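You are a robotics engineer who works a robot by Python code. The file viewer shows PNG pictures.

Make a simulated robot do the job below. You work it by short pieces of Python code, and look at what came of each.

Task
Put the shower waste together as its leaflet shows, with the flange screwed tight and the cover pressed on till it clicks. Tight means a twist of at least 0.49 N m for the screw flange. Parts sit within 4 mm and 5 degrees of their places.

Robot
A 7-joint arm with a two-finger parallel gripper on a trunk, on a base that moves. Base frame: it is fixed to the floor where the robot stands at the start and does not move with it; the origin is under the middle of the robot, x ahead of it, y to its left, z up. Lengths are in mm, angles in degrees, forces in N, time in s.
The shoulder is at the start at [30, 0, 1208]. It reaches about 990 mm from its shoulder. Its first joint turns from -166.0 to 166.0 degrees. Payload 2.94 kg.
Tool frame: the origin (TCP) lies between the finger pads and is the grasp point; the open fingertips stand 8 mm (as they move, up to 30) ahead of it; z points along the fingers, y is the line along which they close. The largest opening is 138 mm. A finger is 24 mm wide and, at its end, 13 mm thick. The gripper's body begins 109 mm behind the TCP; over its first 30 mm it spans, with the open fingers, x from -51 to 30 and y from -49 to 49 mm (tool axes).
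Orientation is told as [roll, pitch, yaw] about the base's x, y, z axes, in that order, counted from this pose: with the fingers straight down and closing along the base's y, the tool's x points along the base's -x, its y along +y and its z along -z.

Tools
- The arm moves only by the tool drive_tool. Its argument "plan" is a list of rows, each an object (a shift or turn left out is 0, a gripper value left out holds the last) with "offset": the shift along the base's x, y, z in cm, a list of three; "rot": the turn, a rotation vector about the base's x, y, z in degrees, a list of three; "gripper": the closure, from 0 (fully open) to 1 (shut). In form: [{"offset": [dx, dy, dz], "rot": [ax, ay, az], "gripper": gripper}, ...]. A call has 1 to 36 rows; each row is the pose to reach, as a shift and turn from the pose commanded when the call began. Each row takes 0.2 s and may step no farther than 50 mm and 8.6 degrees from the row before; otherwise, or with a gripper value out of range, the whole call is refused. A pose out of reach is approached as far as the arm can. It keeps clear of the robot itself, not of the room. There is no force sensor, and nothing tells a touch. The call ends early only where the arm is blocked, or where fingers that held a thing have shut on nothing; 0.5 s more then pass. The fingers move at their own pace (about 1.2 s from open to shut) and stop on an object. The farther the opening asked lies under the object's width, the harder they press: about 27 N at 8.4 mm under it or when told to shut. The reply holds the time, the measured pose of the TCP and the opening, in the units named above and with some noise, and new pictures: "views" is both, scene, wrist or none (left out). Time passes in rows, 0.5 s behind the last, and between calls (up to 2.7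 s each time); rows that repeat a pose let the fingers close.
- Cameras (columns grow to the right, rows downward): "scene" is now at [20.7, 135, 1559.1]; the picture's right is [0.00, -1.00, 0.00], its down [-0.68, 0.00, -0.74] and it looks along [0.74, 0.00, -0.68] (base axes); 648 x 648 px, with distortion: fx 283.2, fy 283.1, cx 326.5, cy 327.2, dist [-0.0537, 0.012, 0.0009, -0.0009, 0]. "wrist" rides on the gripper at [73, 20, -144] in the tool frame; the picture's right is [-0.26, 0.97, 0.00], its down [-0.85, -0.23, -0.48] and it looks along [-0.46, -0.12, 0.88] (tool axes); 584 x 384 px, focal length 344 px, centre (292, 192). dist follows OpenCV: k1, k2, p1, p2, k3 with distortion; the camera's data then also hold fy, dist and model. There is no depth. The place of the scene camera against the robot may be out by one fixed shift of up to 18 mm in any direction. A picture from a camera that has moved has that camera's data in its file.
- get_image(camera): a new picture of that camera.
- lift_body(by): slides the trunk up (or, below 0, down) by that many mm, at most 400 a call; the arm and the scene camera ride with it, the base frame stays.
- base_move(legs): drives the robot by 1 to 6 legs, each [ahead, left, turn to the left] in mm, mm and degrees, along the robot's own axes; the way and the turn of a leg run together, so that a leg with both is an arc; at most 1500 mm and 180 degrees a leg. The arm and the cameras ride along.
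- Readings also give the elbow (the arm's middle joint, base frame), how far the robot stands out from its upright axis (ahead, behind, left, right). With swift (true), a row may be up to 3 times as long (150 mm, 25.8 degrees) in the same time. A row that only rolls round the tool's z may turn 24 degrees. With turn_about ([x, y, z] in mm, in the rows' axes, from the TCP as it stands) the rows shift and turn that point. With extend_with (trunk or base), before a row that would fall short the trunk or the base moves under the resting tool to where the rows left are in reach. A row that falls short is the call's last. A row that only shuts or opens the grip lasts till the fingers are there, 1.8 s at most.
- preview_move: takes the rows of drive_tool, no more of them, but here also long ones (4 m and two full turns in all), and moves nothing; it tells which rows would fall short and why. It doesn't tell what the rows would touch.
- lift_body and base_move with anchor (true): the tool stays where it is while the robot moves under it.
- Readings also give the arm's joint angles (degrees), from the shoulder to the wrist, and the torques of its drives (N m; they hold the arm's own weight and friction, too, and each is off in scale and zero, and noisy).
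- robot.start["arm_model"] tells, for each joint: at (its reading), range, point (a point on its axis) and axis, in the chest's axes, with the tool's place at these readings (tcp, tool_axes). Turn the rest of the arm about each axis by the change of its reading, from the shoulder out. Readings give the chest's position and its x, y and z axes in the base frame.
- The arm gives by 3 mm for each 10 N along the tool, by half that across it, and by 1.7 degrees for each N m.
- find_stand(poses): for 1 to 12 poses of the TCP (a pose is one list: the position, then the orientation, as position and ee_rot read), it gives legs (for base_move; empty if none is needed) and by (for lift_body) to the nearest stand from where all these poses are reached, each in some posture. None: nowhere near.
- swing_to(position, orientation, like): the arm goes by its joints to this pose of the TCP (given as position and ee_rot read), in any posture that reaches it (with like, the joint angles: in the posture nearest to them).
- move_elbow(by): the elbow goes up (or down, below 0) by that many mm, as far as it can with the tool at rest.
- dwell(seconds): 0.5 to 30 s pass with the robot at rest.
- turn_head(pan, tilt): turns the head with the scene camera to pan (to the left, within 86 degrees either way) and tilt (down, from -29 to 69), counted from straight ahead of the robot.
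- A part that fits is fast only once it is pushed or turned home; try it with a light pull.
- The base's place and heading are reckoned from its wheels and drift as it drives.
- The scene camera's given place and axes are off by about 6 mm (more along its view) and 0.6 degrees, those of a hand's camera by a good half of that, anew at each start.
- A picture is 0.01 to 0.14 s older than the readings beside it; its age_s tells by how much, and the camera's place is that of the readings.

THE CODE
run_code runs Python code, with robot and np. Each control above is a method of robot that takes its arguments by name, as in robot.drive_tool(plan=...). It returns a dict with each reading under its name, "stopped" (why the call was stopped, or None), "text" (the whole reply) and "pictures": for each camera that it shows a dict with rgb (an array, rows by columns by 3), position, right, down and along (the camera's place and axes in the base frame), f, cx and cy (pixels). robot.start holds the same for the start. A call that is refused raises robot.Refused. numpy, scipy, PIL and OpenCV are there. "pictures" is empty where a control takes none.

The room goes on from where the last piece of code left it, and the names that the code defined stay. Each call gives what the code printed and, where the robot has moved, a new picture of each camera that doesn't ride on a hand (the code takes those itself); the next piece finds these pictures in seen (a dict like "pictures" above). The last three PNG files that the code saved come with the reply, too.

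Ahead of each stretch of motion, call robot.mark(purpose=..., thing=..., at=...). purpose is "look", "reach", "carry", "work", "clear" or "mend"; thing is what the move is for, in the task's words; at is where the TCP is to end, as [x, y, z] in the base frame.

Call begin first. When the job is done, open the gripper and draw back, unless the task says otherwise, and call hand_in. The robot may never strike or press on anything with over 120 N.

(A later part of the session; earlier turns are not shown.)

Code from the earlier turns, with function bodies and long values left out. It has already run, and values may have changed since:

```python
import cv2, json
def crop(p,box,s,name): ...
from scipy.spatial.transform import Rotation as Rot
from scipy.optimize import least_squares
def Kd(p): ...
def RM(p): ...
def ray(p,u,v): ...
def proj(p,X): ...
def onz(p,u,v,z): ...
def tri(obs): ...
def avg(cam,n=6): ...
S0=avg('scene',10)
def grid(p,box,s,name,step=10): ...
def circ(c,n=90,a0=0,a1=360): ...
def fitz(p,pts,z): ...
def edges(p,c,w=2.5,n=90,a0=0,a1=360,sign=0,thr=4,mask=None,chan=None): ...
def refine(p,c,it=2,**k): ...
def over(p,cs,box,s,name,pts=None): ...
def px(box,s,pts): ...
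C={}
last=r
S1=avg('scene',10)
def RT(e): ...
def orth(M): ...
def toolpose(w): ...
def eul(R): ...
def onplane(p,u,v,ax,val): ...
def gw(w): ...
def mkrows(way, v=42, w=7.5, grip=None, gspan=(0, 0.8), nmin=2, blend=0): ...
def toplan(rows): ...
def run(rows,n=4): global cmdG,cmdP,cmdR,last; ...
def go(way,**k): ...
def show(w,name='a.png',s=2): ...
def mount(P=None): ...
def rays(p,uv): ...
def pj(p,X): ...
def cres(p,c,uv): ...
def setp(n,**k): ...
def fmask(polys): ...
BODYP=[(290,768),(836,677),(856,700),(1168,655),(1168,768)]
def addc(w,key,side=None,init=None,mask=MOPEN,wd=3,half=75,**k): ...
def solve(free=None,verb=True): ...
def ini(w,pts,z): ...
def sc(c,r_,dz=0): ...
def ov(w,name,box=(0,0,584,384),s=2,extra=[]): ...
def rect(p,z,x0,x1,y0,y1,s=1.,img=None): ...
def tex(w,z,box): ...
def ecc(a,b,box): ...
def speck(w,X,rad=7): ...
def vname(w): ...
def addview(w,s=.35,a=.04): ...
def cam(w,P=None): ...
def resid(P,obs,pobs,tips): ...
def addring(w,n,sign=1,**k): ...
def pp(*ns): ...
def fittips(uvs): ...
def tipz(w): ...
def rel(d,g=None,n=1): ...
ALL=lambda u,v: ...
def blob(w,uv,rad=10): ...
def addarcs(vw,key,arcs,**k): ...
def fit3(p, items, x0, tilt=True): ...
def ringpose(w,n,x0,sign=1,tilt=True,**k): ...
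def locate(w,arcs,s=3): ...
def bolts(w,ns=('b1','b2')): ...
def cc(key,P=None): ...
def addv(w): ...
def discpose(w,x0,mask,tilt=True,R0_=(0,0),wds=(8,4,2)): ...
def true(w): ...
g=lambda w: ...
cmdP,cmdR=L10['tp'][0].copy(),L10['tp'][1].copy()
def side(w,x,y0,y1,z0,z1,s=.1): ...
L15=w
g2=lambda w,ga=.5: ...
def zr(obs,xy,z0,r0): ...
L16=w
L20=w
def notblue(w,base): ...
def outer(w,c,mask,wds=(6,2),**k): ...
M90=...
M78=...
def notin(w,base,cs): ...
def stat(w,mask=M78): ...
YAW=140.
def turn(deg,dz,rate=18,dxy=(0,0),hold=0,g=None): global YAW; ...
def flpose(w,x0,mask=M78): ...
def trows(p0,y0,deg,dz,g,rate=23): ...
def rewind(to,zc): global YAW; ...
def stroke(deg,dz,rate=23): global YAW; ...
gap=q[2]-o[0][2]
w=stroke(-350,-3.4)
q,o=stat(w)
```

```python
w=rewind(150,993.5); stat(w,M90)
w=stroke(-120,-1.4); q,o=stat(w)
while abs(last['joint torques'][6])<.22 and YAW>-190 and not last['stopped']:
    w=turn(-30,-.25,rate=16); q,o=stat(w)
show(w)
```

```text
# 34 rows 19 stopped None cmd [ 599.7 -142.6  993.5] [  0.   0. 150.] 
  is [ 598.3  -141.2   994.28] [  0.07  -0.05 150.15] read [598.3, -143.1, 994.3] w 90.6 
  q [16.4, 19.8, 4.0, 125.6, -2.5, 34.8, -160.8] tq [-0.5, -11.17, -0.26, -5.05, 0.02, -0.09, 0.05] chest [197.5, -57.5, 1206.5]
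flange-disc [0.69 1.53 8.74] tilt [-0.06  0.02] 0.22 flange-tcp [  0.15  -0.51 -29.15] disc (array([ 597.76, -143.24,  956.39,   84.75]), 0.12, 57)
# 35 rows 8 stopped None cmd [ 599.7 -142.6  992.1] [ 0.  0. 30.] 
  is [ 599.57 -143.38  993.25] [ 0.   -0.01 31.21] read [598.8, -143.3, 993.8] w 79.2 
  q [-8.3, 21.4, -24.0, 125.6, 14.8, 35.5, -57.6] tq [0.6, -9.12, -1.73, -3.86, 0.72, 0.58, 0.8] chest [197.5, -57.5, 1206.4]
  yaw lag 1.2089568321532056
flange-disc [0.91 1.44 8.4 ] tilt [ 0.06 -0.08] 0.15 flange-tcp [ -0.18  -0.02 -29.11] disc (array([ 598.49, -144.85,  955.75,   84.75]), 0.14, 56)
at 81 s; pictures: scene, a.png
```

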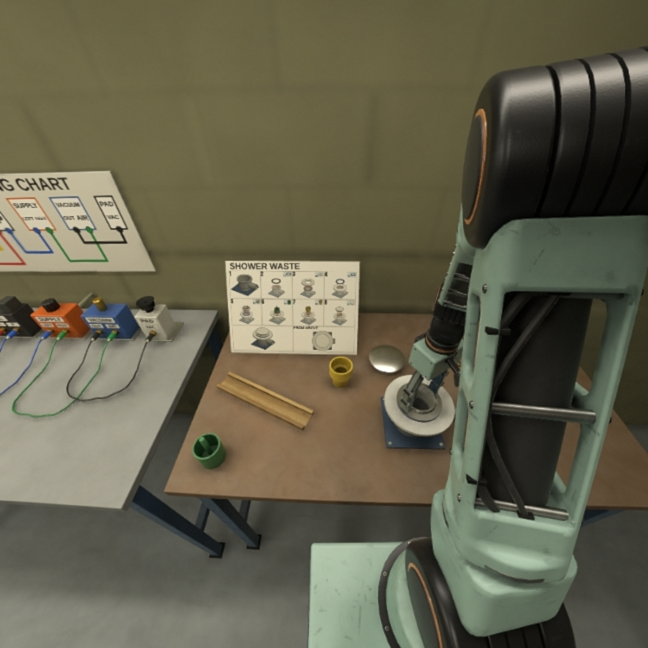

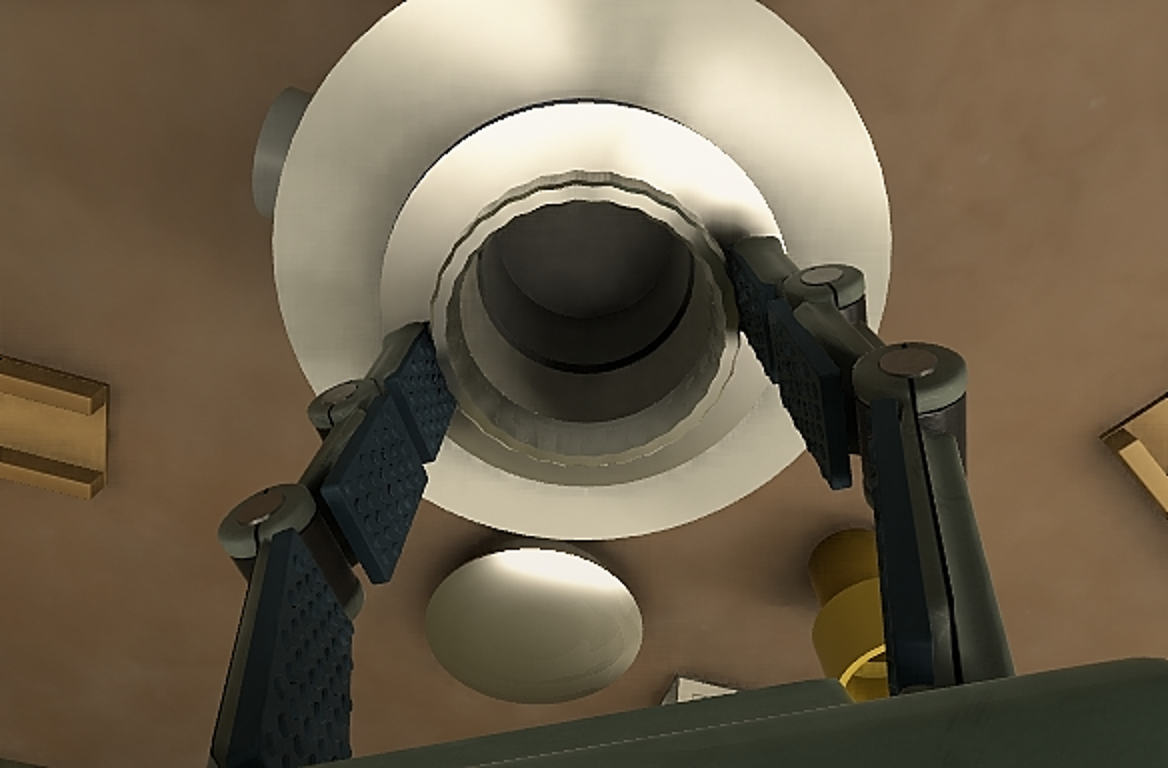

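```python
# calibrate the scene camera on rims already known
known=[(cc(('body','zt','ro')),C['body'],-1),(cc(('blue','zt','ro')),C['blue'],0),(cc(('black','zt','ro')),C['black'],1),(cc(('fl','zt','ro')),C['fl'],-1),(cc(('white','zt','ro')),C['white'],-1)]
SO=[]
for S in(S0,S1):
    for c,c0,sg in known:
        c1,e=refine(S,c0,w=2,sign=sg,it=3); SO.append((S,c,e))
def scam(S,q):
    M=RM(S)@Rot.from_rotvec(q[3:6],degrees=True).as_matrix().T; return dict(S,position=S['position']+q[:3]+(np.r_[q[6:8],0] if S is S0 else 0),right=M[0],down=M[1],along=M[2])
def und(S,e):
    K,d=Kd(S); return cv2.undistortPoints(np.array(e,float)[:,None],K,d)[:,0]*S['f']+[S['cx'],S['cy']]
s=least_squares(lambda q:np.r_[np.concatenate([cres(scam(S,q),c,und(S,e)) for S,c,e in SO]),q[6:]/3],np.zeros(8),loss='soft_l1',f_scale=.4); SQ=s.x; print(SQ,np.median(abs(s.fun)))
A0,A1=scam(S0,SQ),scam(S1,SQ)
print('post',tri([(A0,*px((225,315),9,[(181,495)])[0]),(A1,*px((185,340),6,[(101,591)])[0])]))
o0=px((225,315),9,[(105,585),(230,482),(307,550),(190,650)]);o1=px((185,340),6,[(47,660),(150,560),(211,620),(105,716)])
b0=px((225,315),9,[(160,735),(222,757),(290,735),(331,670)]);b1=px((185,340),6,[(100,750),(155,772),(215,745),(246,680)])
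def f(q): return np.r_[cres(A0,q[:4],und(S0,o0)),cres(A1,q[:4],und(S1,o1)),cres(A0,[q[0],q[1],858,q[4]],und(S0,b0)),cres(A1,[q[0],q[1],858,q[4]],und(S1,b1))]
s=least_squares(f,[505,365,915,30,30]); print('green',s.x,s.fun); G=s.x
grid(g2(L15,.8),(430,175,570,300),8,'a.png',10); grid(g2(L16,.7),(262,270,402,370),8,'b.png',10);grid(g2(L20,.7),(0,140,160,275),7,'c.png',10)
```

```text
[-1.78  2.25  8.98  0.54  0.32 -0.15 -0.39  1.01] 0.2101825653380534
post (array([509.07, 369.1 , 954.24]), [array([-0.1, -0. ]), array([0.1, 0.1])])
green [509.34 370.22 916.88  31.81  31.4 ] [ 0.61 -0.81 -0.51  0.13  0.2   0.31  0.02 -0.17  0.03 -0.03 -0.1   0.11
 -0.68  0.15  0.23  0.43]
at 81 s; pictures: a.png, b.png, c.png
```

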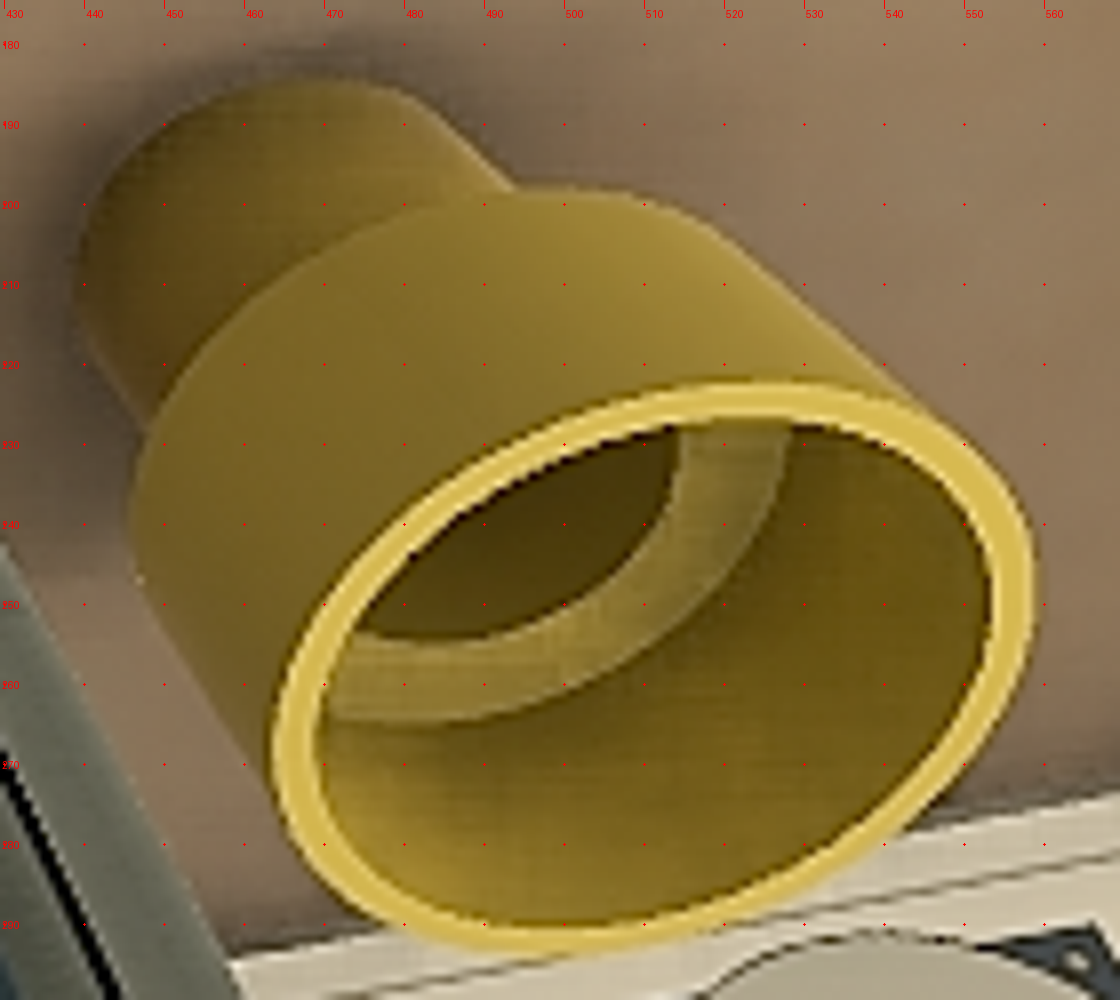

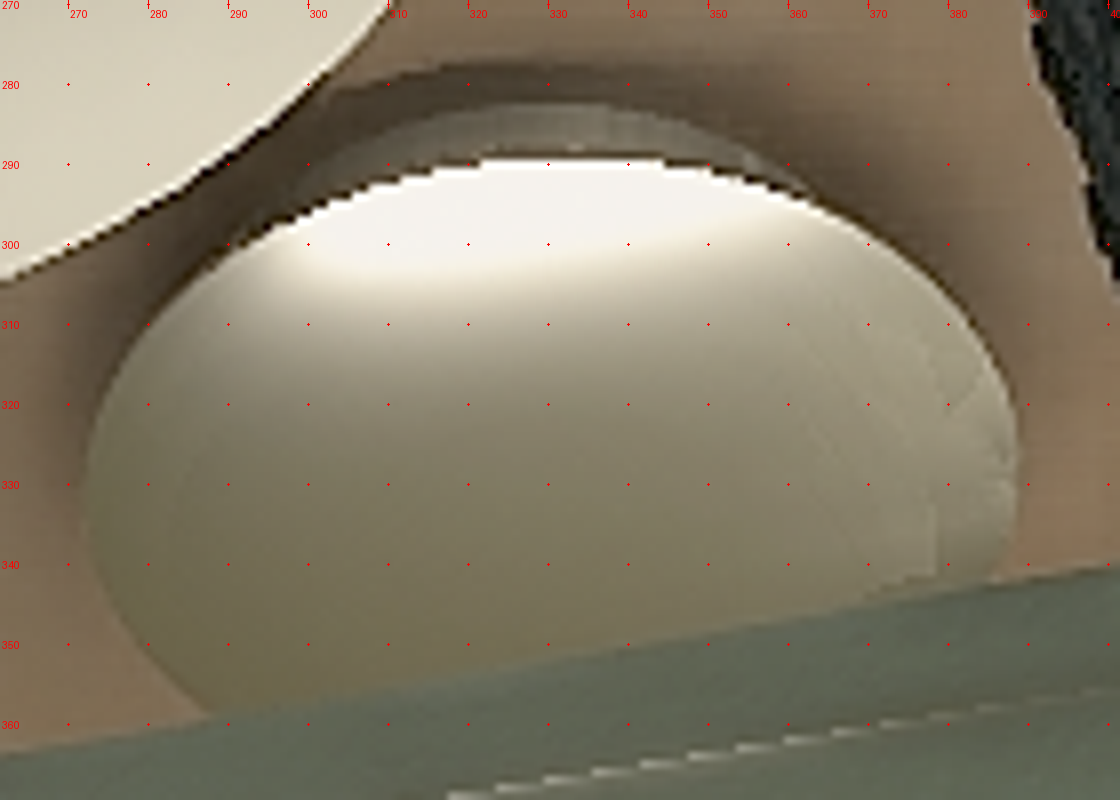

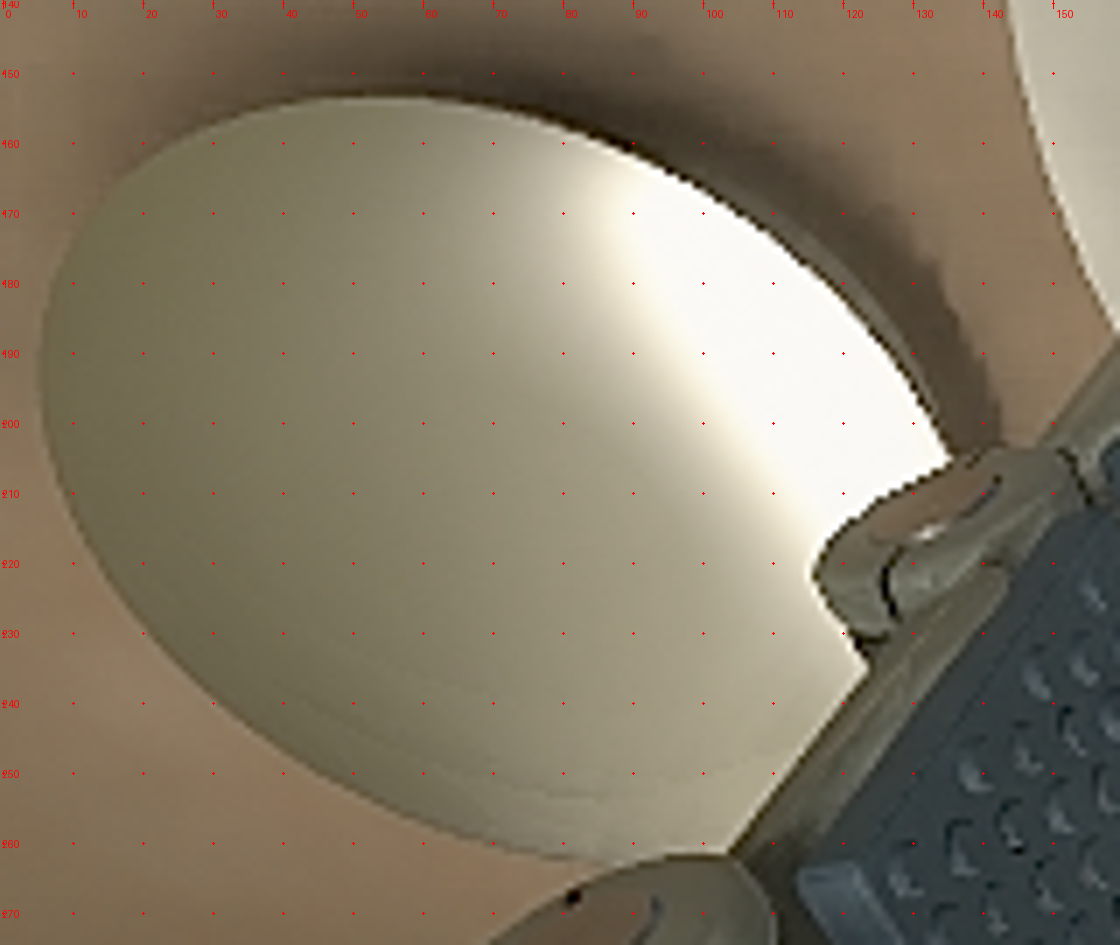

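```python
robot.mark(purpose='clear',thing='screw flange',at=list(cmdP+[0,0,30]))
w=run([(cmdP+[0,0,.8],RT([0,0,31]),gw(91))]*2); stat(w,M90); show(w,'b.png')
robot.mark(purpose='reach',thing='green cup',at=[509,370,964])
p=cmdP.copy()
w=go([(p+[0,2,30],31),([560,100,1045],31),([512,350,1025],31),([509,368.5,1002],31)],v=44,grip=gw(34),gspan=(.2,.8)); L37=w; addv(w); show(w)
```

```text
# 36 rows 2 stopped None cmd [ 599.7 -142.6  992.9] [ 0.  0. 31.] 
  is [ 598.99 -143.1   992.89] [ 0.06  0.01 31.04] read [598.4, -141.5, 993.5] w 90.4 
  q [-8.2, 21.4, -23.9, 125.7, 14.8, 35.5, -57.5] tq [-0.48, -10.95, -1.66, -5.02, -0.05, 0.02, 0.02] chest [197.5, -57.4, 1206.4]
flange-disc [1.03 1.41 8.24] tilt [ 0.18 -0.07] 0.24 flange-tcp [  0.57  -0.3  -28.92] disc (array([ 598.53, -144.82,  955.74,   84.75]), 0.14, 55)
# 37 rows 15 stopped None cmd [ 509.   368.5 1002. ] [ 0.  0. 31.] 
  is [ 507.56  368.7  1003.9 ] [-0.16 -0.   30.93] read [507.6, 367.5, 1002.8] w 34.0 
  q [-62.1, 34.2, -6.9, 98.6, 5.0, 47.7, 22.1] tq [0.08, -16.12, -0.81, -6.14, 0.03, -0.04, -0.04] chest [198.5, -58.0, 1207.5]
at 86 s; pictures: scene, b.png, a.png
```

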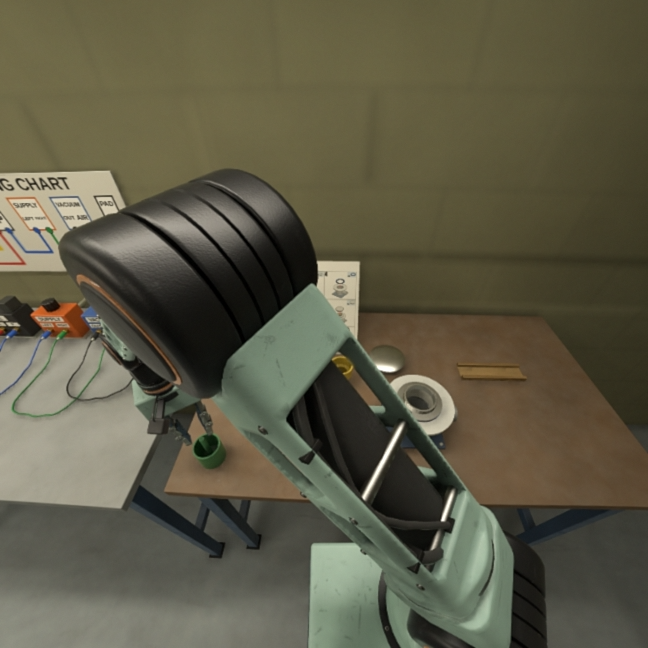

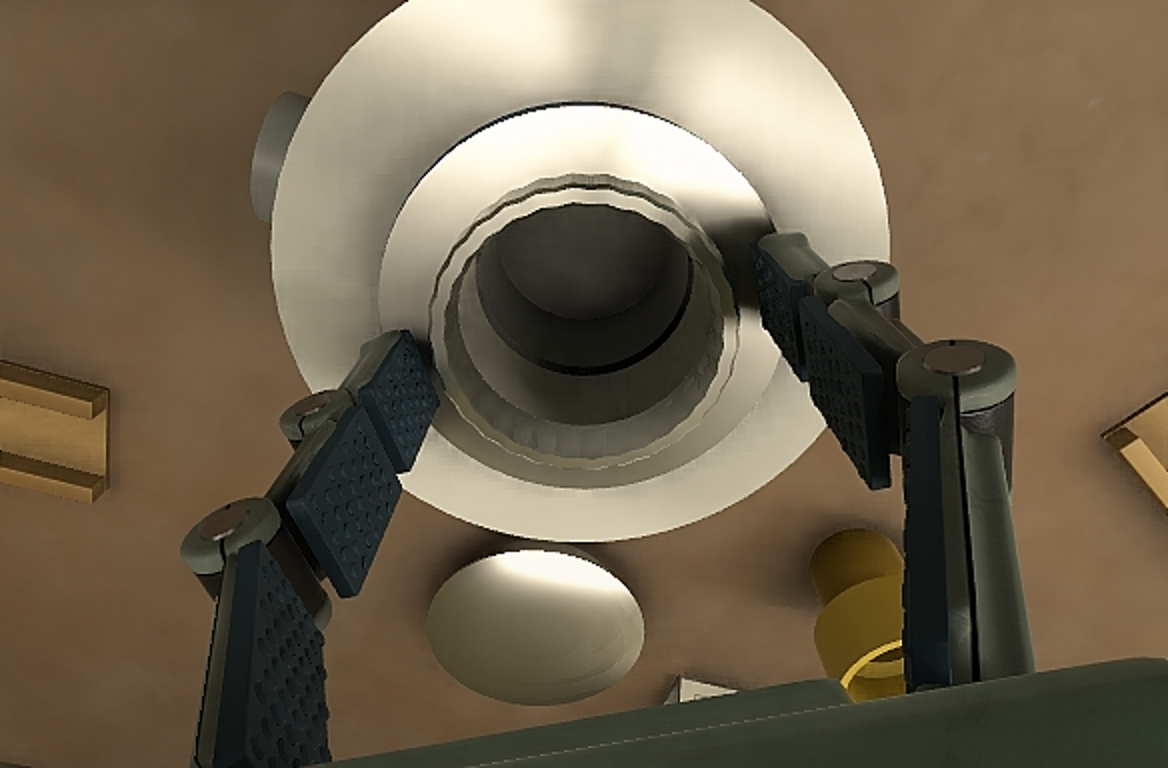

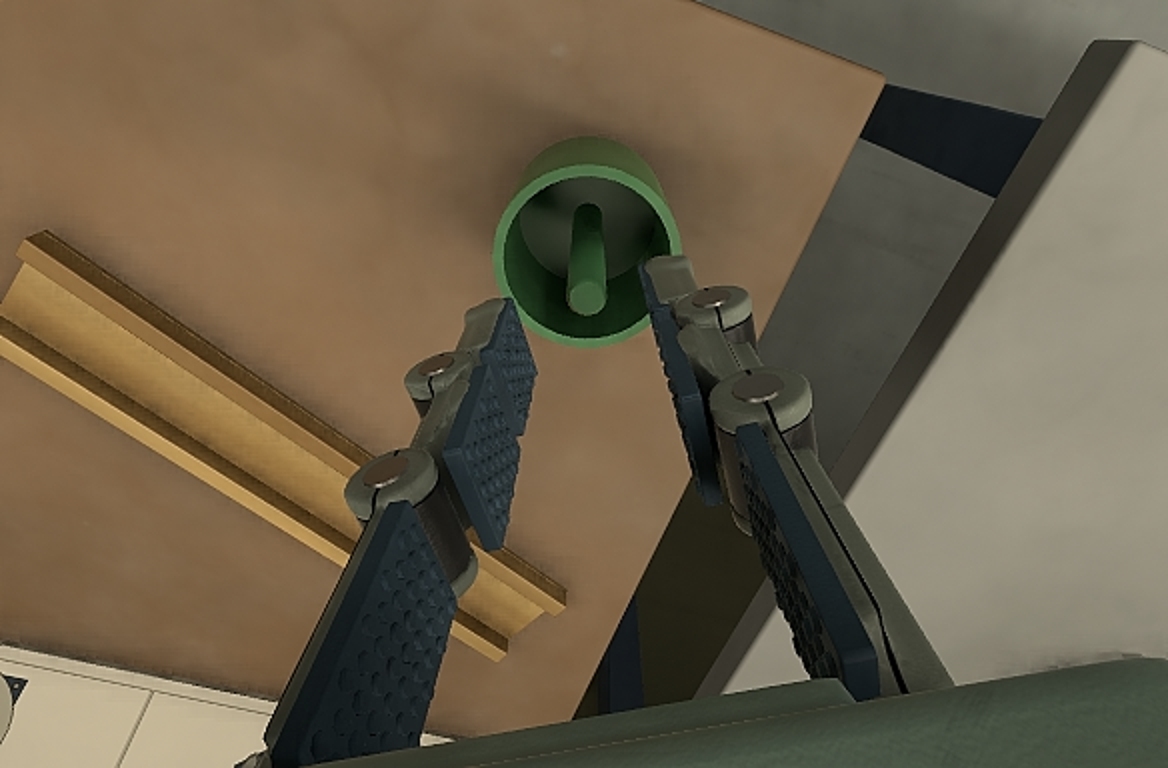

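```python
p=cam(L37); GC=[-.7,.7,0]
M34=fmask([[(262,740),(360,525),(340,485),(375,452),(410,445),(418,410),(402,380),(430,350),(458,342),(466,305),(512,294),(540,370),(524,440),(505,550),(480,570),(458,600),(430,768),(264,768)],[(638,264),(690,252),(702,285),(752,290),(760,366),(815,378),(820,460),(955,690),(870,705),(730,520),(698,506),(648,325)],BODYP])
ct,et=refine(p,ini(L37,[(493,260),(587,165),(681,245),(587,347)],917),w=2,sign=-1,chan=[-.5,.9,0],mask=M34)
cb,eb=refine(p,ini(L37,[(525,170),(587,136),(650,170)],858),w=2,sign=-1,chan=GC,a0=31-16+180-55,a1=31-16+180+55)
cp,ep=refine(p,ini(L37,[(568,298),(587,280),(606,298),(587,315)],954),w=1.5,sign=-1)
print(ct,cb,cp)
def f(q): return np.r_[cres(p,q[:4],et),cres(p,[q[0],q[1],858,q[3]],eb),cres(p,[q[0],q[1],q[4],q[5]],ep)]
s=least_squares(f,[509,370,917,31.5,954,6],loss='soft_l1',f_scale=.4); print(s.x,np.abs(s.fun).mean(),true(L37)); G=s.x
over(p,[G[:4],[G[0],G[1],858,G[3]],[G[0],G[1],G[4],G[5]]],(235,60,355,185),8,'a.png')
```

```text
[509.52 369.53 917.    32.64] [509.06 369.69 858.    32.35] [508.74 369.38 954.     5.46]
[509.36 369.59 917.46  32.58 952.32   5.5 ] 0.16720913078927951 [ 507.56  368.7  1003.9 ]
at 86 s; pictures: a.png
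```

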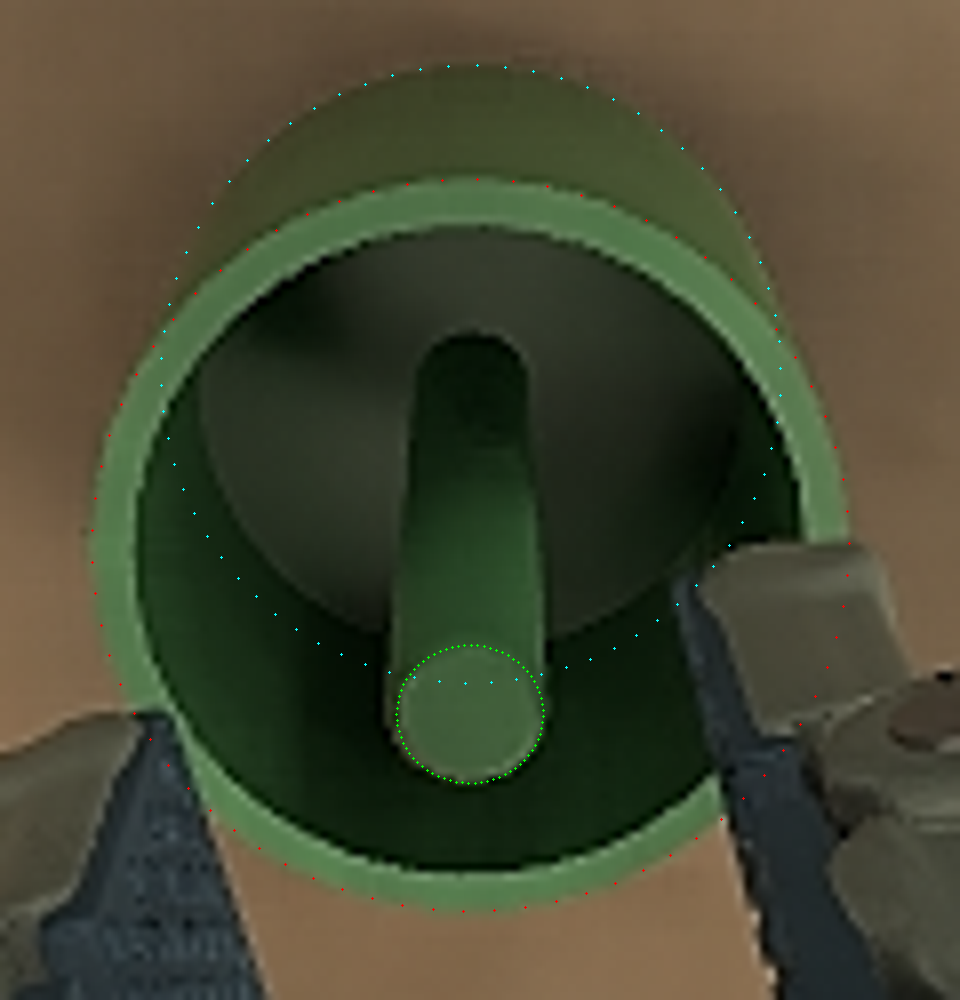

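```python
rows=mkrows([(cmdP+[1.4,.8,-41.5],31)],v=20,grip=gw(28)); rows+=[(rows[-1][0],rows[-1][1],1.0)]
w=run(rows); L38=w; show(w,'b.png'); cam(w)
assert 8<w['width']<14
robot.mark(purpose='carry',thing='green cup',at=[599.7,-142.6,988])
p=cmdP.copy()
w=go([(p+[0,-3,45],31),([535,250,1080],31),([592,-95,1110],31),([599.7,-142.6,1089],31)],v=42); L39=w; show(w)
```

```text
# 38 rows 5 stopped None cmd [510.4 369.3 960.5] [ 0.  0. 31.] 
  is [509.78 370.64 960.88] [-0.12  0.07 30.81] read [509.4, 370.1, 961.5] w 12.2 
  q [-61.3, 38.6, -6.2, 99.0, 5.5, 42.9, 21.6] tq [-0.32, -16.63, -0.98, -5.87, -0.07, 0.02, -0.02] chest [198.7, -57.9, 1207.5]
# 39 rows 17 stopped None cmd [ 599.7 -142.6 1089. ] [ 0.  0. 31.] 
  is [ 599.12 -141.89 1087.96] [-0.28  0.06 30.81] read [597.9, -142.1, 1089.4] w 12.2 
  q [-19.5, 10.5, -35.0, 120.9, 7.5, 50.6, -50.7] tq [-0.82, -8.72, -1.13, -6.4, -0.17, -0.01, 0.05] chest [198.9, -56.4, 1207.7]
at 92 s; pictures: scene, b.png, a.png
```

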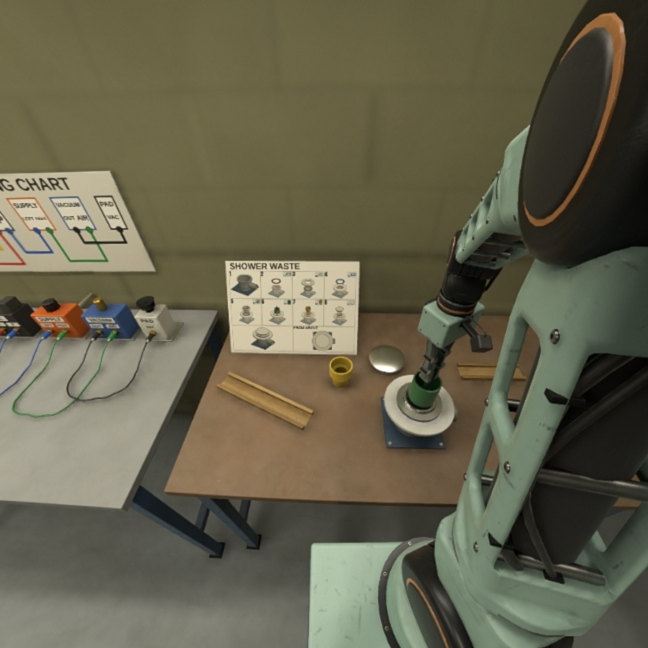

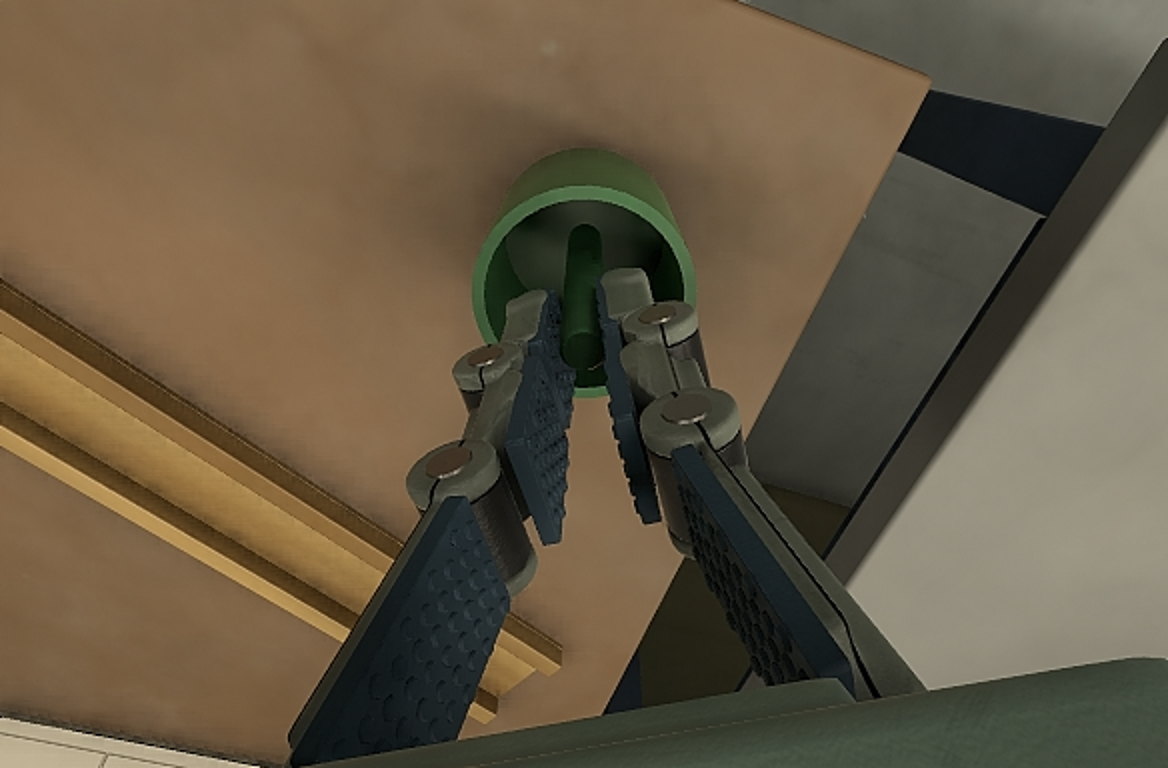

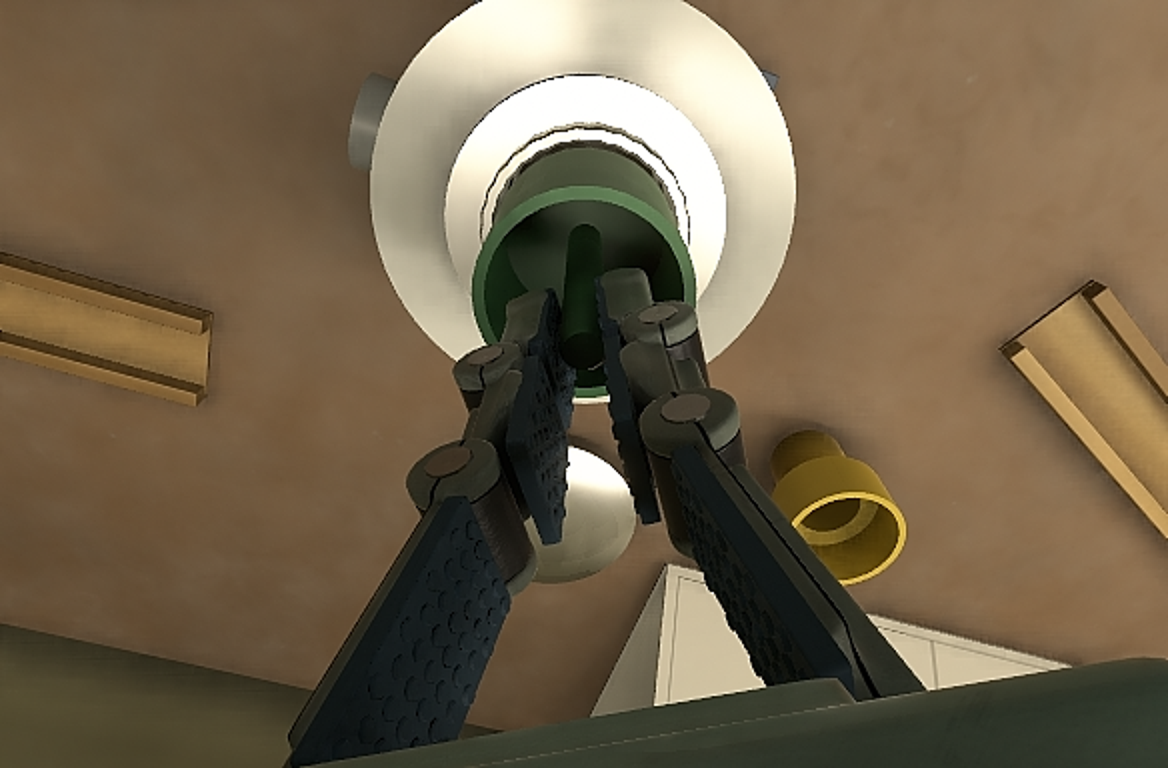

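```python
M12=fmask([[(285,740),(420,515),(402,475),(435,442),(462,436),(470,400),(450,370),(478,342),(500,338),(508,298),(556,286),(578,365),(570,440),(562,546),(540,570),(512,600),(470,768),(290,768)],[(594,276),(645,264),(655,298),(700,305),(712,386),(742,398),(750,470),(930,690),(850,705),(665,535),(640,524),(602,340)],BODYP])
def axis(w,mask,cs=[]):
    o=outer(w,cc(('wd','zt','ro')),notin(w,mask,cs),sign=-1); return o[0][:3]+[.8,1.47,0],o[1:]
def cuppose(w,x,r_=32.5,h=59.4):
    p=cam(w); az=np.degrees(np.arctan2(x[1]-p['position'][1],x[0]-p['position'][0]))
    et=edges(p,[*x,r_],w=3,sign=-1,chan=[-.7,.9,-.2],mask=M12); eb=edges(p,[x[0],x[1],x[2]-h,r_],w=3,sign=-1,chan=GC,a0=az+125,a1=az+235,n=25)
    return fit3(p,[(0,r_,et),(-h,r_,eb)],x)
for w in(L38,L39): cam(w); print(cuppose(w,true(w)-[0,0,43.4]),true(w))
print(axis(L39,M12,[[*(true(L39)-[0,0,43]),36]]))
g_=lambda w:cv2.cvtColor(w['rgb'],cv2.COLOR_RGB2GRAY)
crop(np.hstack([g2(L38,.7)[50:210,220:365],g2(L39,.7)[50:210,220:365]]),(0,0,290,160),5,'a.png')
```

```text
(array([509.33, 369.91, 916.71,   0.02,   0.05]), 0.22) [509.78 370.64 960.88]
(array([ 598.89, -142.71, 1043.27,    0.11,   -0.1 ]), 0.2) [ 599.12 -141.89 1087.96]
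(array([ 599.97, -142.51,  955.56]), (0.1, 53))
at 92 s; pictures: a.png
```

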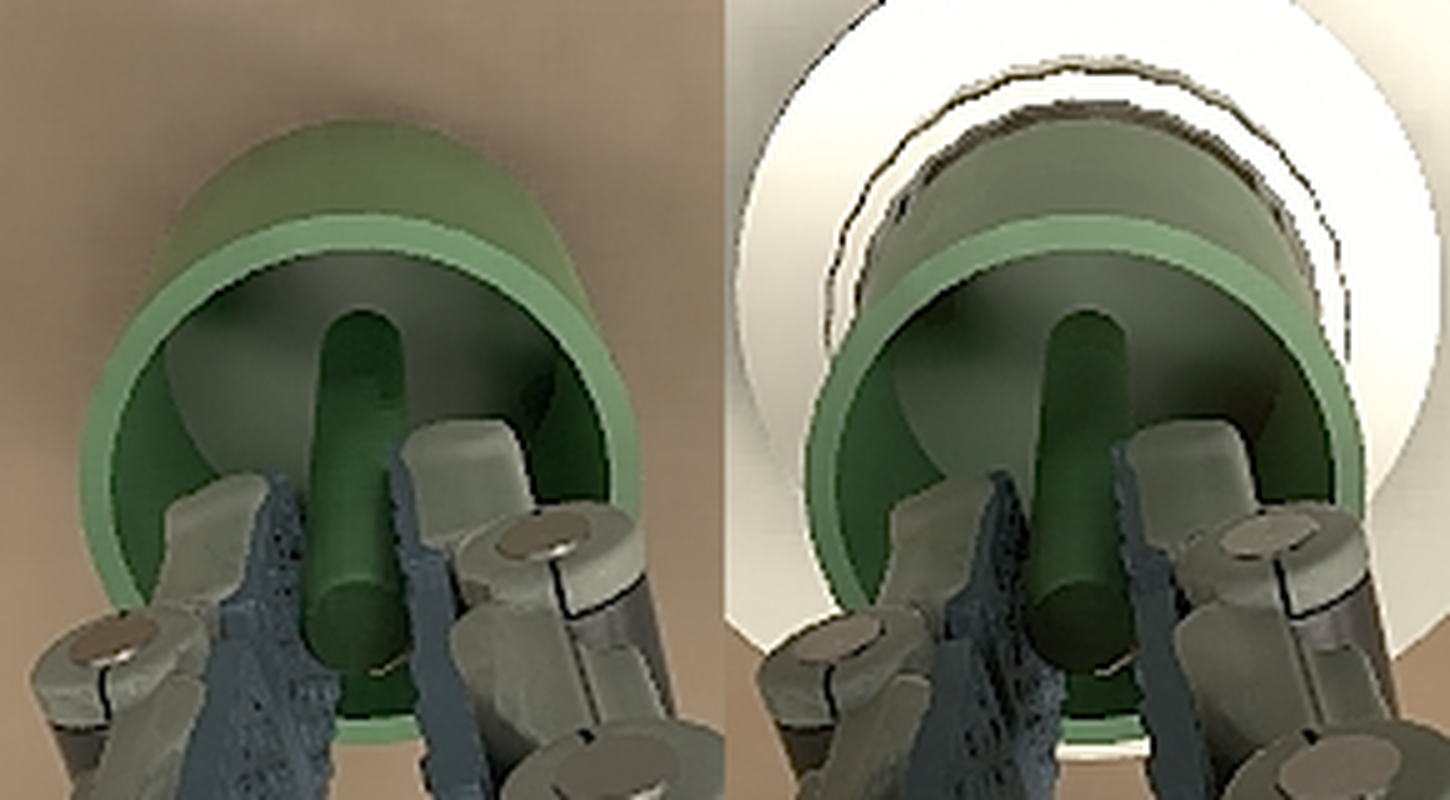

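```python
w=go([([600.6,-142.3,1082],31),([600.6,-142.3,1023],31)],v=16); cam(w); show(w,'b.png')
a=axis(w,M12); print(cuppose(w,true(w)-[0,0,44.2]),a,true(w)[2]-a[0][2]+956.5)
if true(w)[2]-a[0][2]+956.5<1025.6:
    w=go([([600.6,-142.3,986],31)],v=12); cam(w); a=axis(w,M12); print(a,true(w)[2]-a[0][2]+956.5); show(w)
```

```text
# 40 rows 7 stopped None cmd [ 600.6 -142.3 1023. ] [ 0.  0. 31.] 
  is [ 599.79 -142.55 1024.03] [-0.16  0.05 30.79] read [599.7, -141.4, 1023.6] w 12.2 
  q [-15.3, 18.5, -31.6, 124.5, 14.5, 40.4, -56.8] tq [-0.05, -9.95, -1.54, -5.53, 0.01, -0.07, -0.04] chest [198.9, -56.5, 1207.7]
(array([ 599.44, -143.25,  979.88,    0.4 ,   -0.44]), 0.5) (array([ 599.29, -142.99,  956.32]), (0.1, 56)) 1024.2085671175653
# 41 rows 6 stopped None cmd [ 600.6 -142.3  986. ] [ 0.  0. 31.] 
  is [ 600.05 -141.74  986.61] [-0.16  0.07 30.82] read [600.2, -142.0, 986.3] w 12.2 
  q [-12.3, 23.2, -28.4, 125.7, 18.7, 35.0, -60.4] tq [-0.33, -11.48, -1.86, -4.8, -0.05, -0.03, -0.04] chest [198.9, -56.5, 1207.7]
(array([ 599.55, -142.35,  955.6 ]), (0.12, 57)) 987.5066108785682
at 95 s; pictures: scene, b.png, a.png
```

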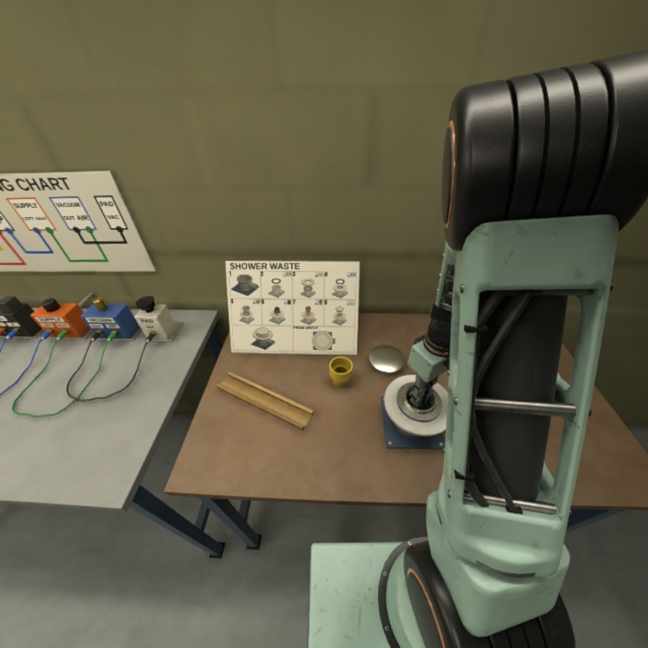

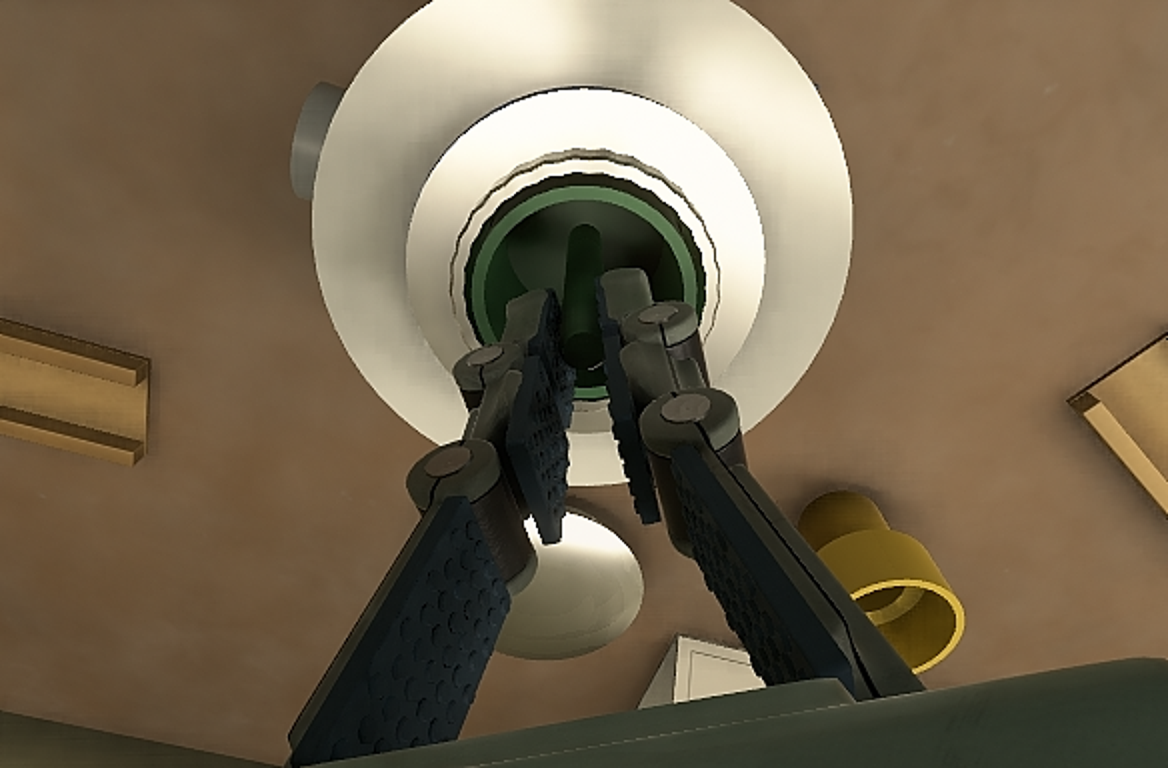

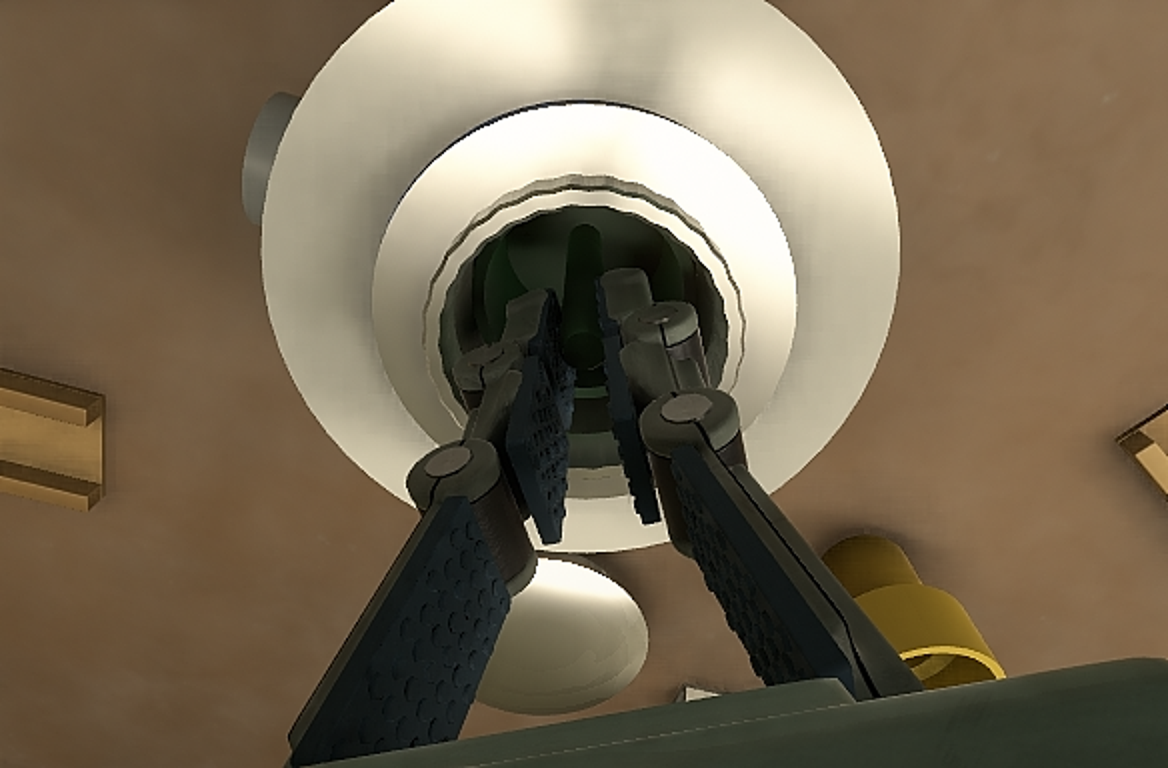

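```python
w=run(rel([0,0,-3.5],n=2)); cam(w); a=axis(w,M12); print(a,true(w)[2]-a[0][2]+956.5)
Y=cc(('yel','zt','ro'))[:2]; b=(430,175)
print('shoulder',zr([(L15,px(b,8,[(130,520),(160,410),(300,262),(430,203),(560,186),(690,215)]))],Y,900,33))
print('foot',zr([(L15,px(b,8,[(74,280),(110,175),(220,95),(330,77),(405,93)]))],Y,858,25))
print('in step',zr([(L15,px(b,8,[(340,716),(420,724),(600,675),(740,560),(790,440)]))],Y,900,29),zr([(L15,px(b,8,[(360,634),(430,642),(570,603),(660,520),(681,440)]))],Y,900,22))
print('in top',zr([(L15,px(b,8,[(315,745),(560,926),(992,595),(760,420),(480,510),(850,840)]))],Y,938,29))
```

```text
# 42 rows 2 stopped None cmd [ 600.6 -142.3  982.5] [ 0.  0. 31.] 
  is [ 599.9  -141.89  985.2 ] [-0.09  0.05 30.79] read [600.2, -141.6, 985.7] w 12.2 
  q [-12.0, 23.5, -28.1, 125.7, 19.0, 34.7, -60.7] tq [-0.12, -8.57, -1.28, -3.97, 0.04, -0.08, -0.04] chest [198.5, -56.4, 1207.8]
(array([ 599.47, -142.39,  956.56]), (0.12, 58)) 985.1485937555817
shoulder (array([904.,  33.]), np.float64(0.2))
foot (array([860.02,  22.74]), np.float64(0.5))
in step (array([908.32,  29.38]), np.float64(0.2)) (array([907.34,  19.61]), np.float64(0.3))
in top (array([938.57,  29.2 ]), np.float64(0.7))
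at 96 s; pictures: scene
```

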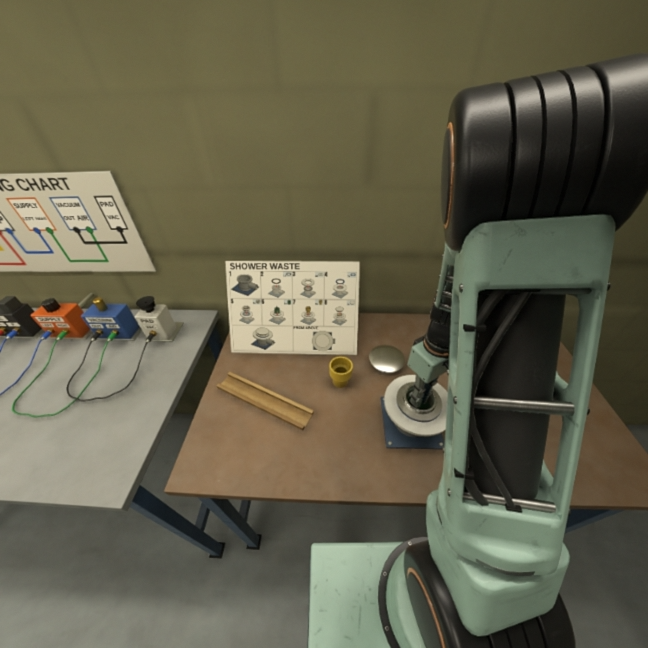

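```python
robot.mark(purpose='clear',thing='green cup',at=[600.6,-142.3,1020])
w=run([(cmdP+[0,0,2],cmdR,gw(23))]*2,n=1)
robot.mark(purpose='reach',thing='yellow dip tube',at=[Y[0],Y[1],958])
p=cmdP.copy()
w=go([(p+[0,0,36],31),([660,-60,1030],31),([730,37,995],31),([Y[0]+.5,Y[1]-.5,957.6],31)],v=36,grip=gw(82),gspan=(.3,.7)); L44=w; show(w); cam(w)
print(outer(w,cc(('yel','zt','ro')),M78,wds=(4,2),sign=-1,chan=[.5,.6,-.7]),true(w))
```

```text
# 43 rows 2 stopped None cmd [ 600.6 -142.3  984.5] [ 0.  0. 31.] 
  is [ 599.84 -141.88  985.18] [-0.07  0.07 30.79] read [600.2, -141.6, 985.6] w 22.8 
  q [-12.0, 23.5, -28.1, 125.8, 18.9, 34.7, -60.6] tq [-0.59, -11.4, -2.01, -4.72, -0.09, -0.05, -0.01] chest [198.9, -56.5, 1207.7]
# 44 rows 11 stopped None cmd [734.53  43.1  957.6 ] [ 0.  0. 31.] 
  is [733.32  43.85 959.15] [-0.12  0.03 31.  ] read [733.5, 43.7, 958.5] w 82.3 
  q [-28.6, 41.6, -23.3, 98.2, 21.8, 44.7, -36.1] tq [-0.24, -16.82, -2.71, -5.43, -0.01, -0.04, -0.05] chest [198.8, -56.5, 1207.8]
(array([734.01,  44.21, 939.  ,  32.96]), 0.26, 83) [733.32  43.85 959.15]
at 99 s; pictures: scene, a.png
```

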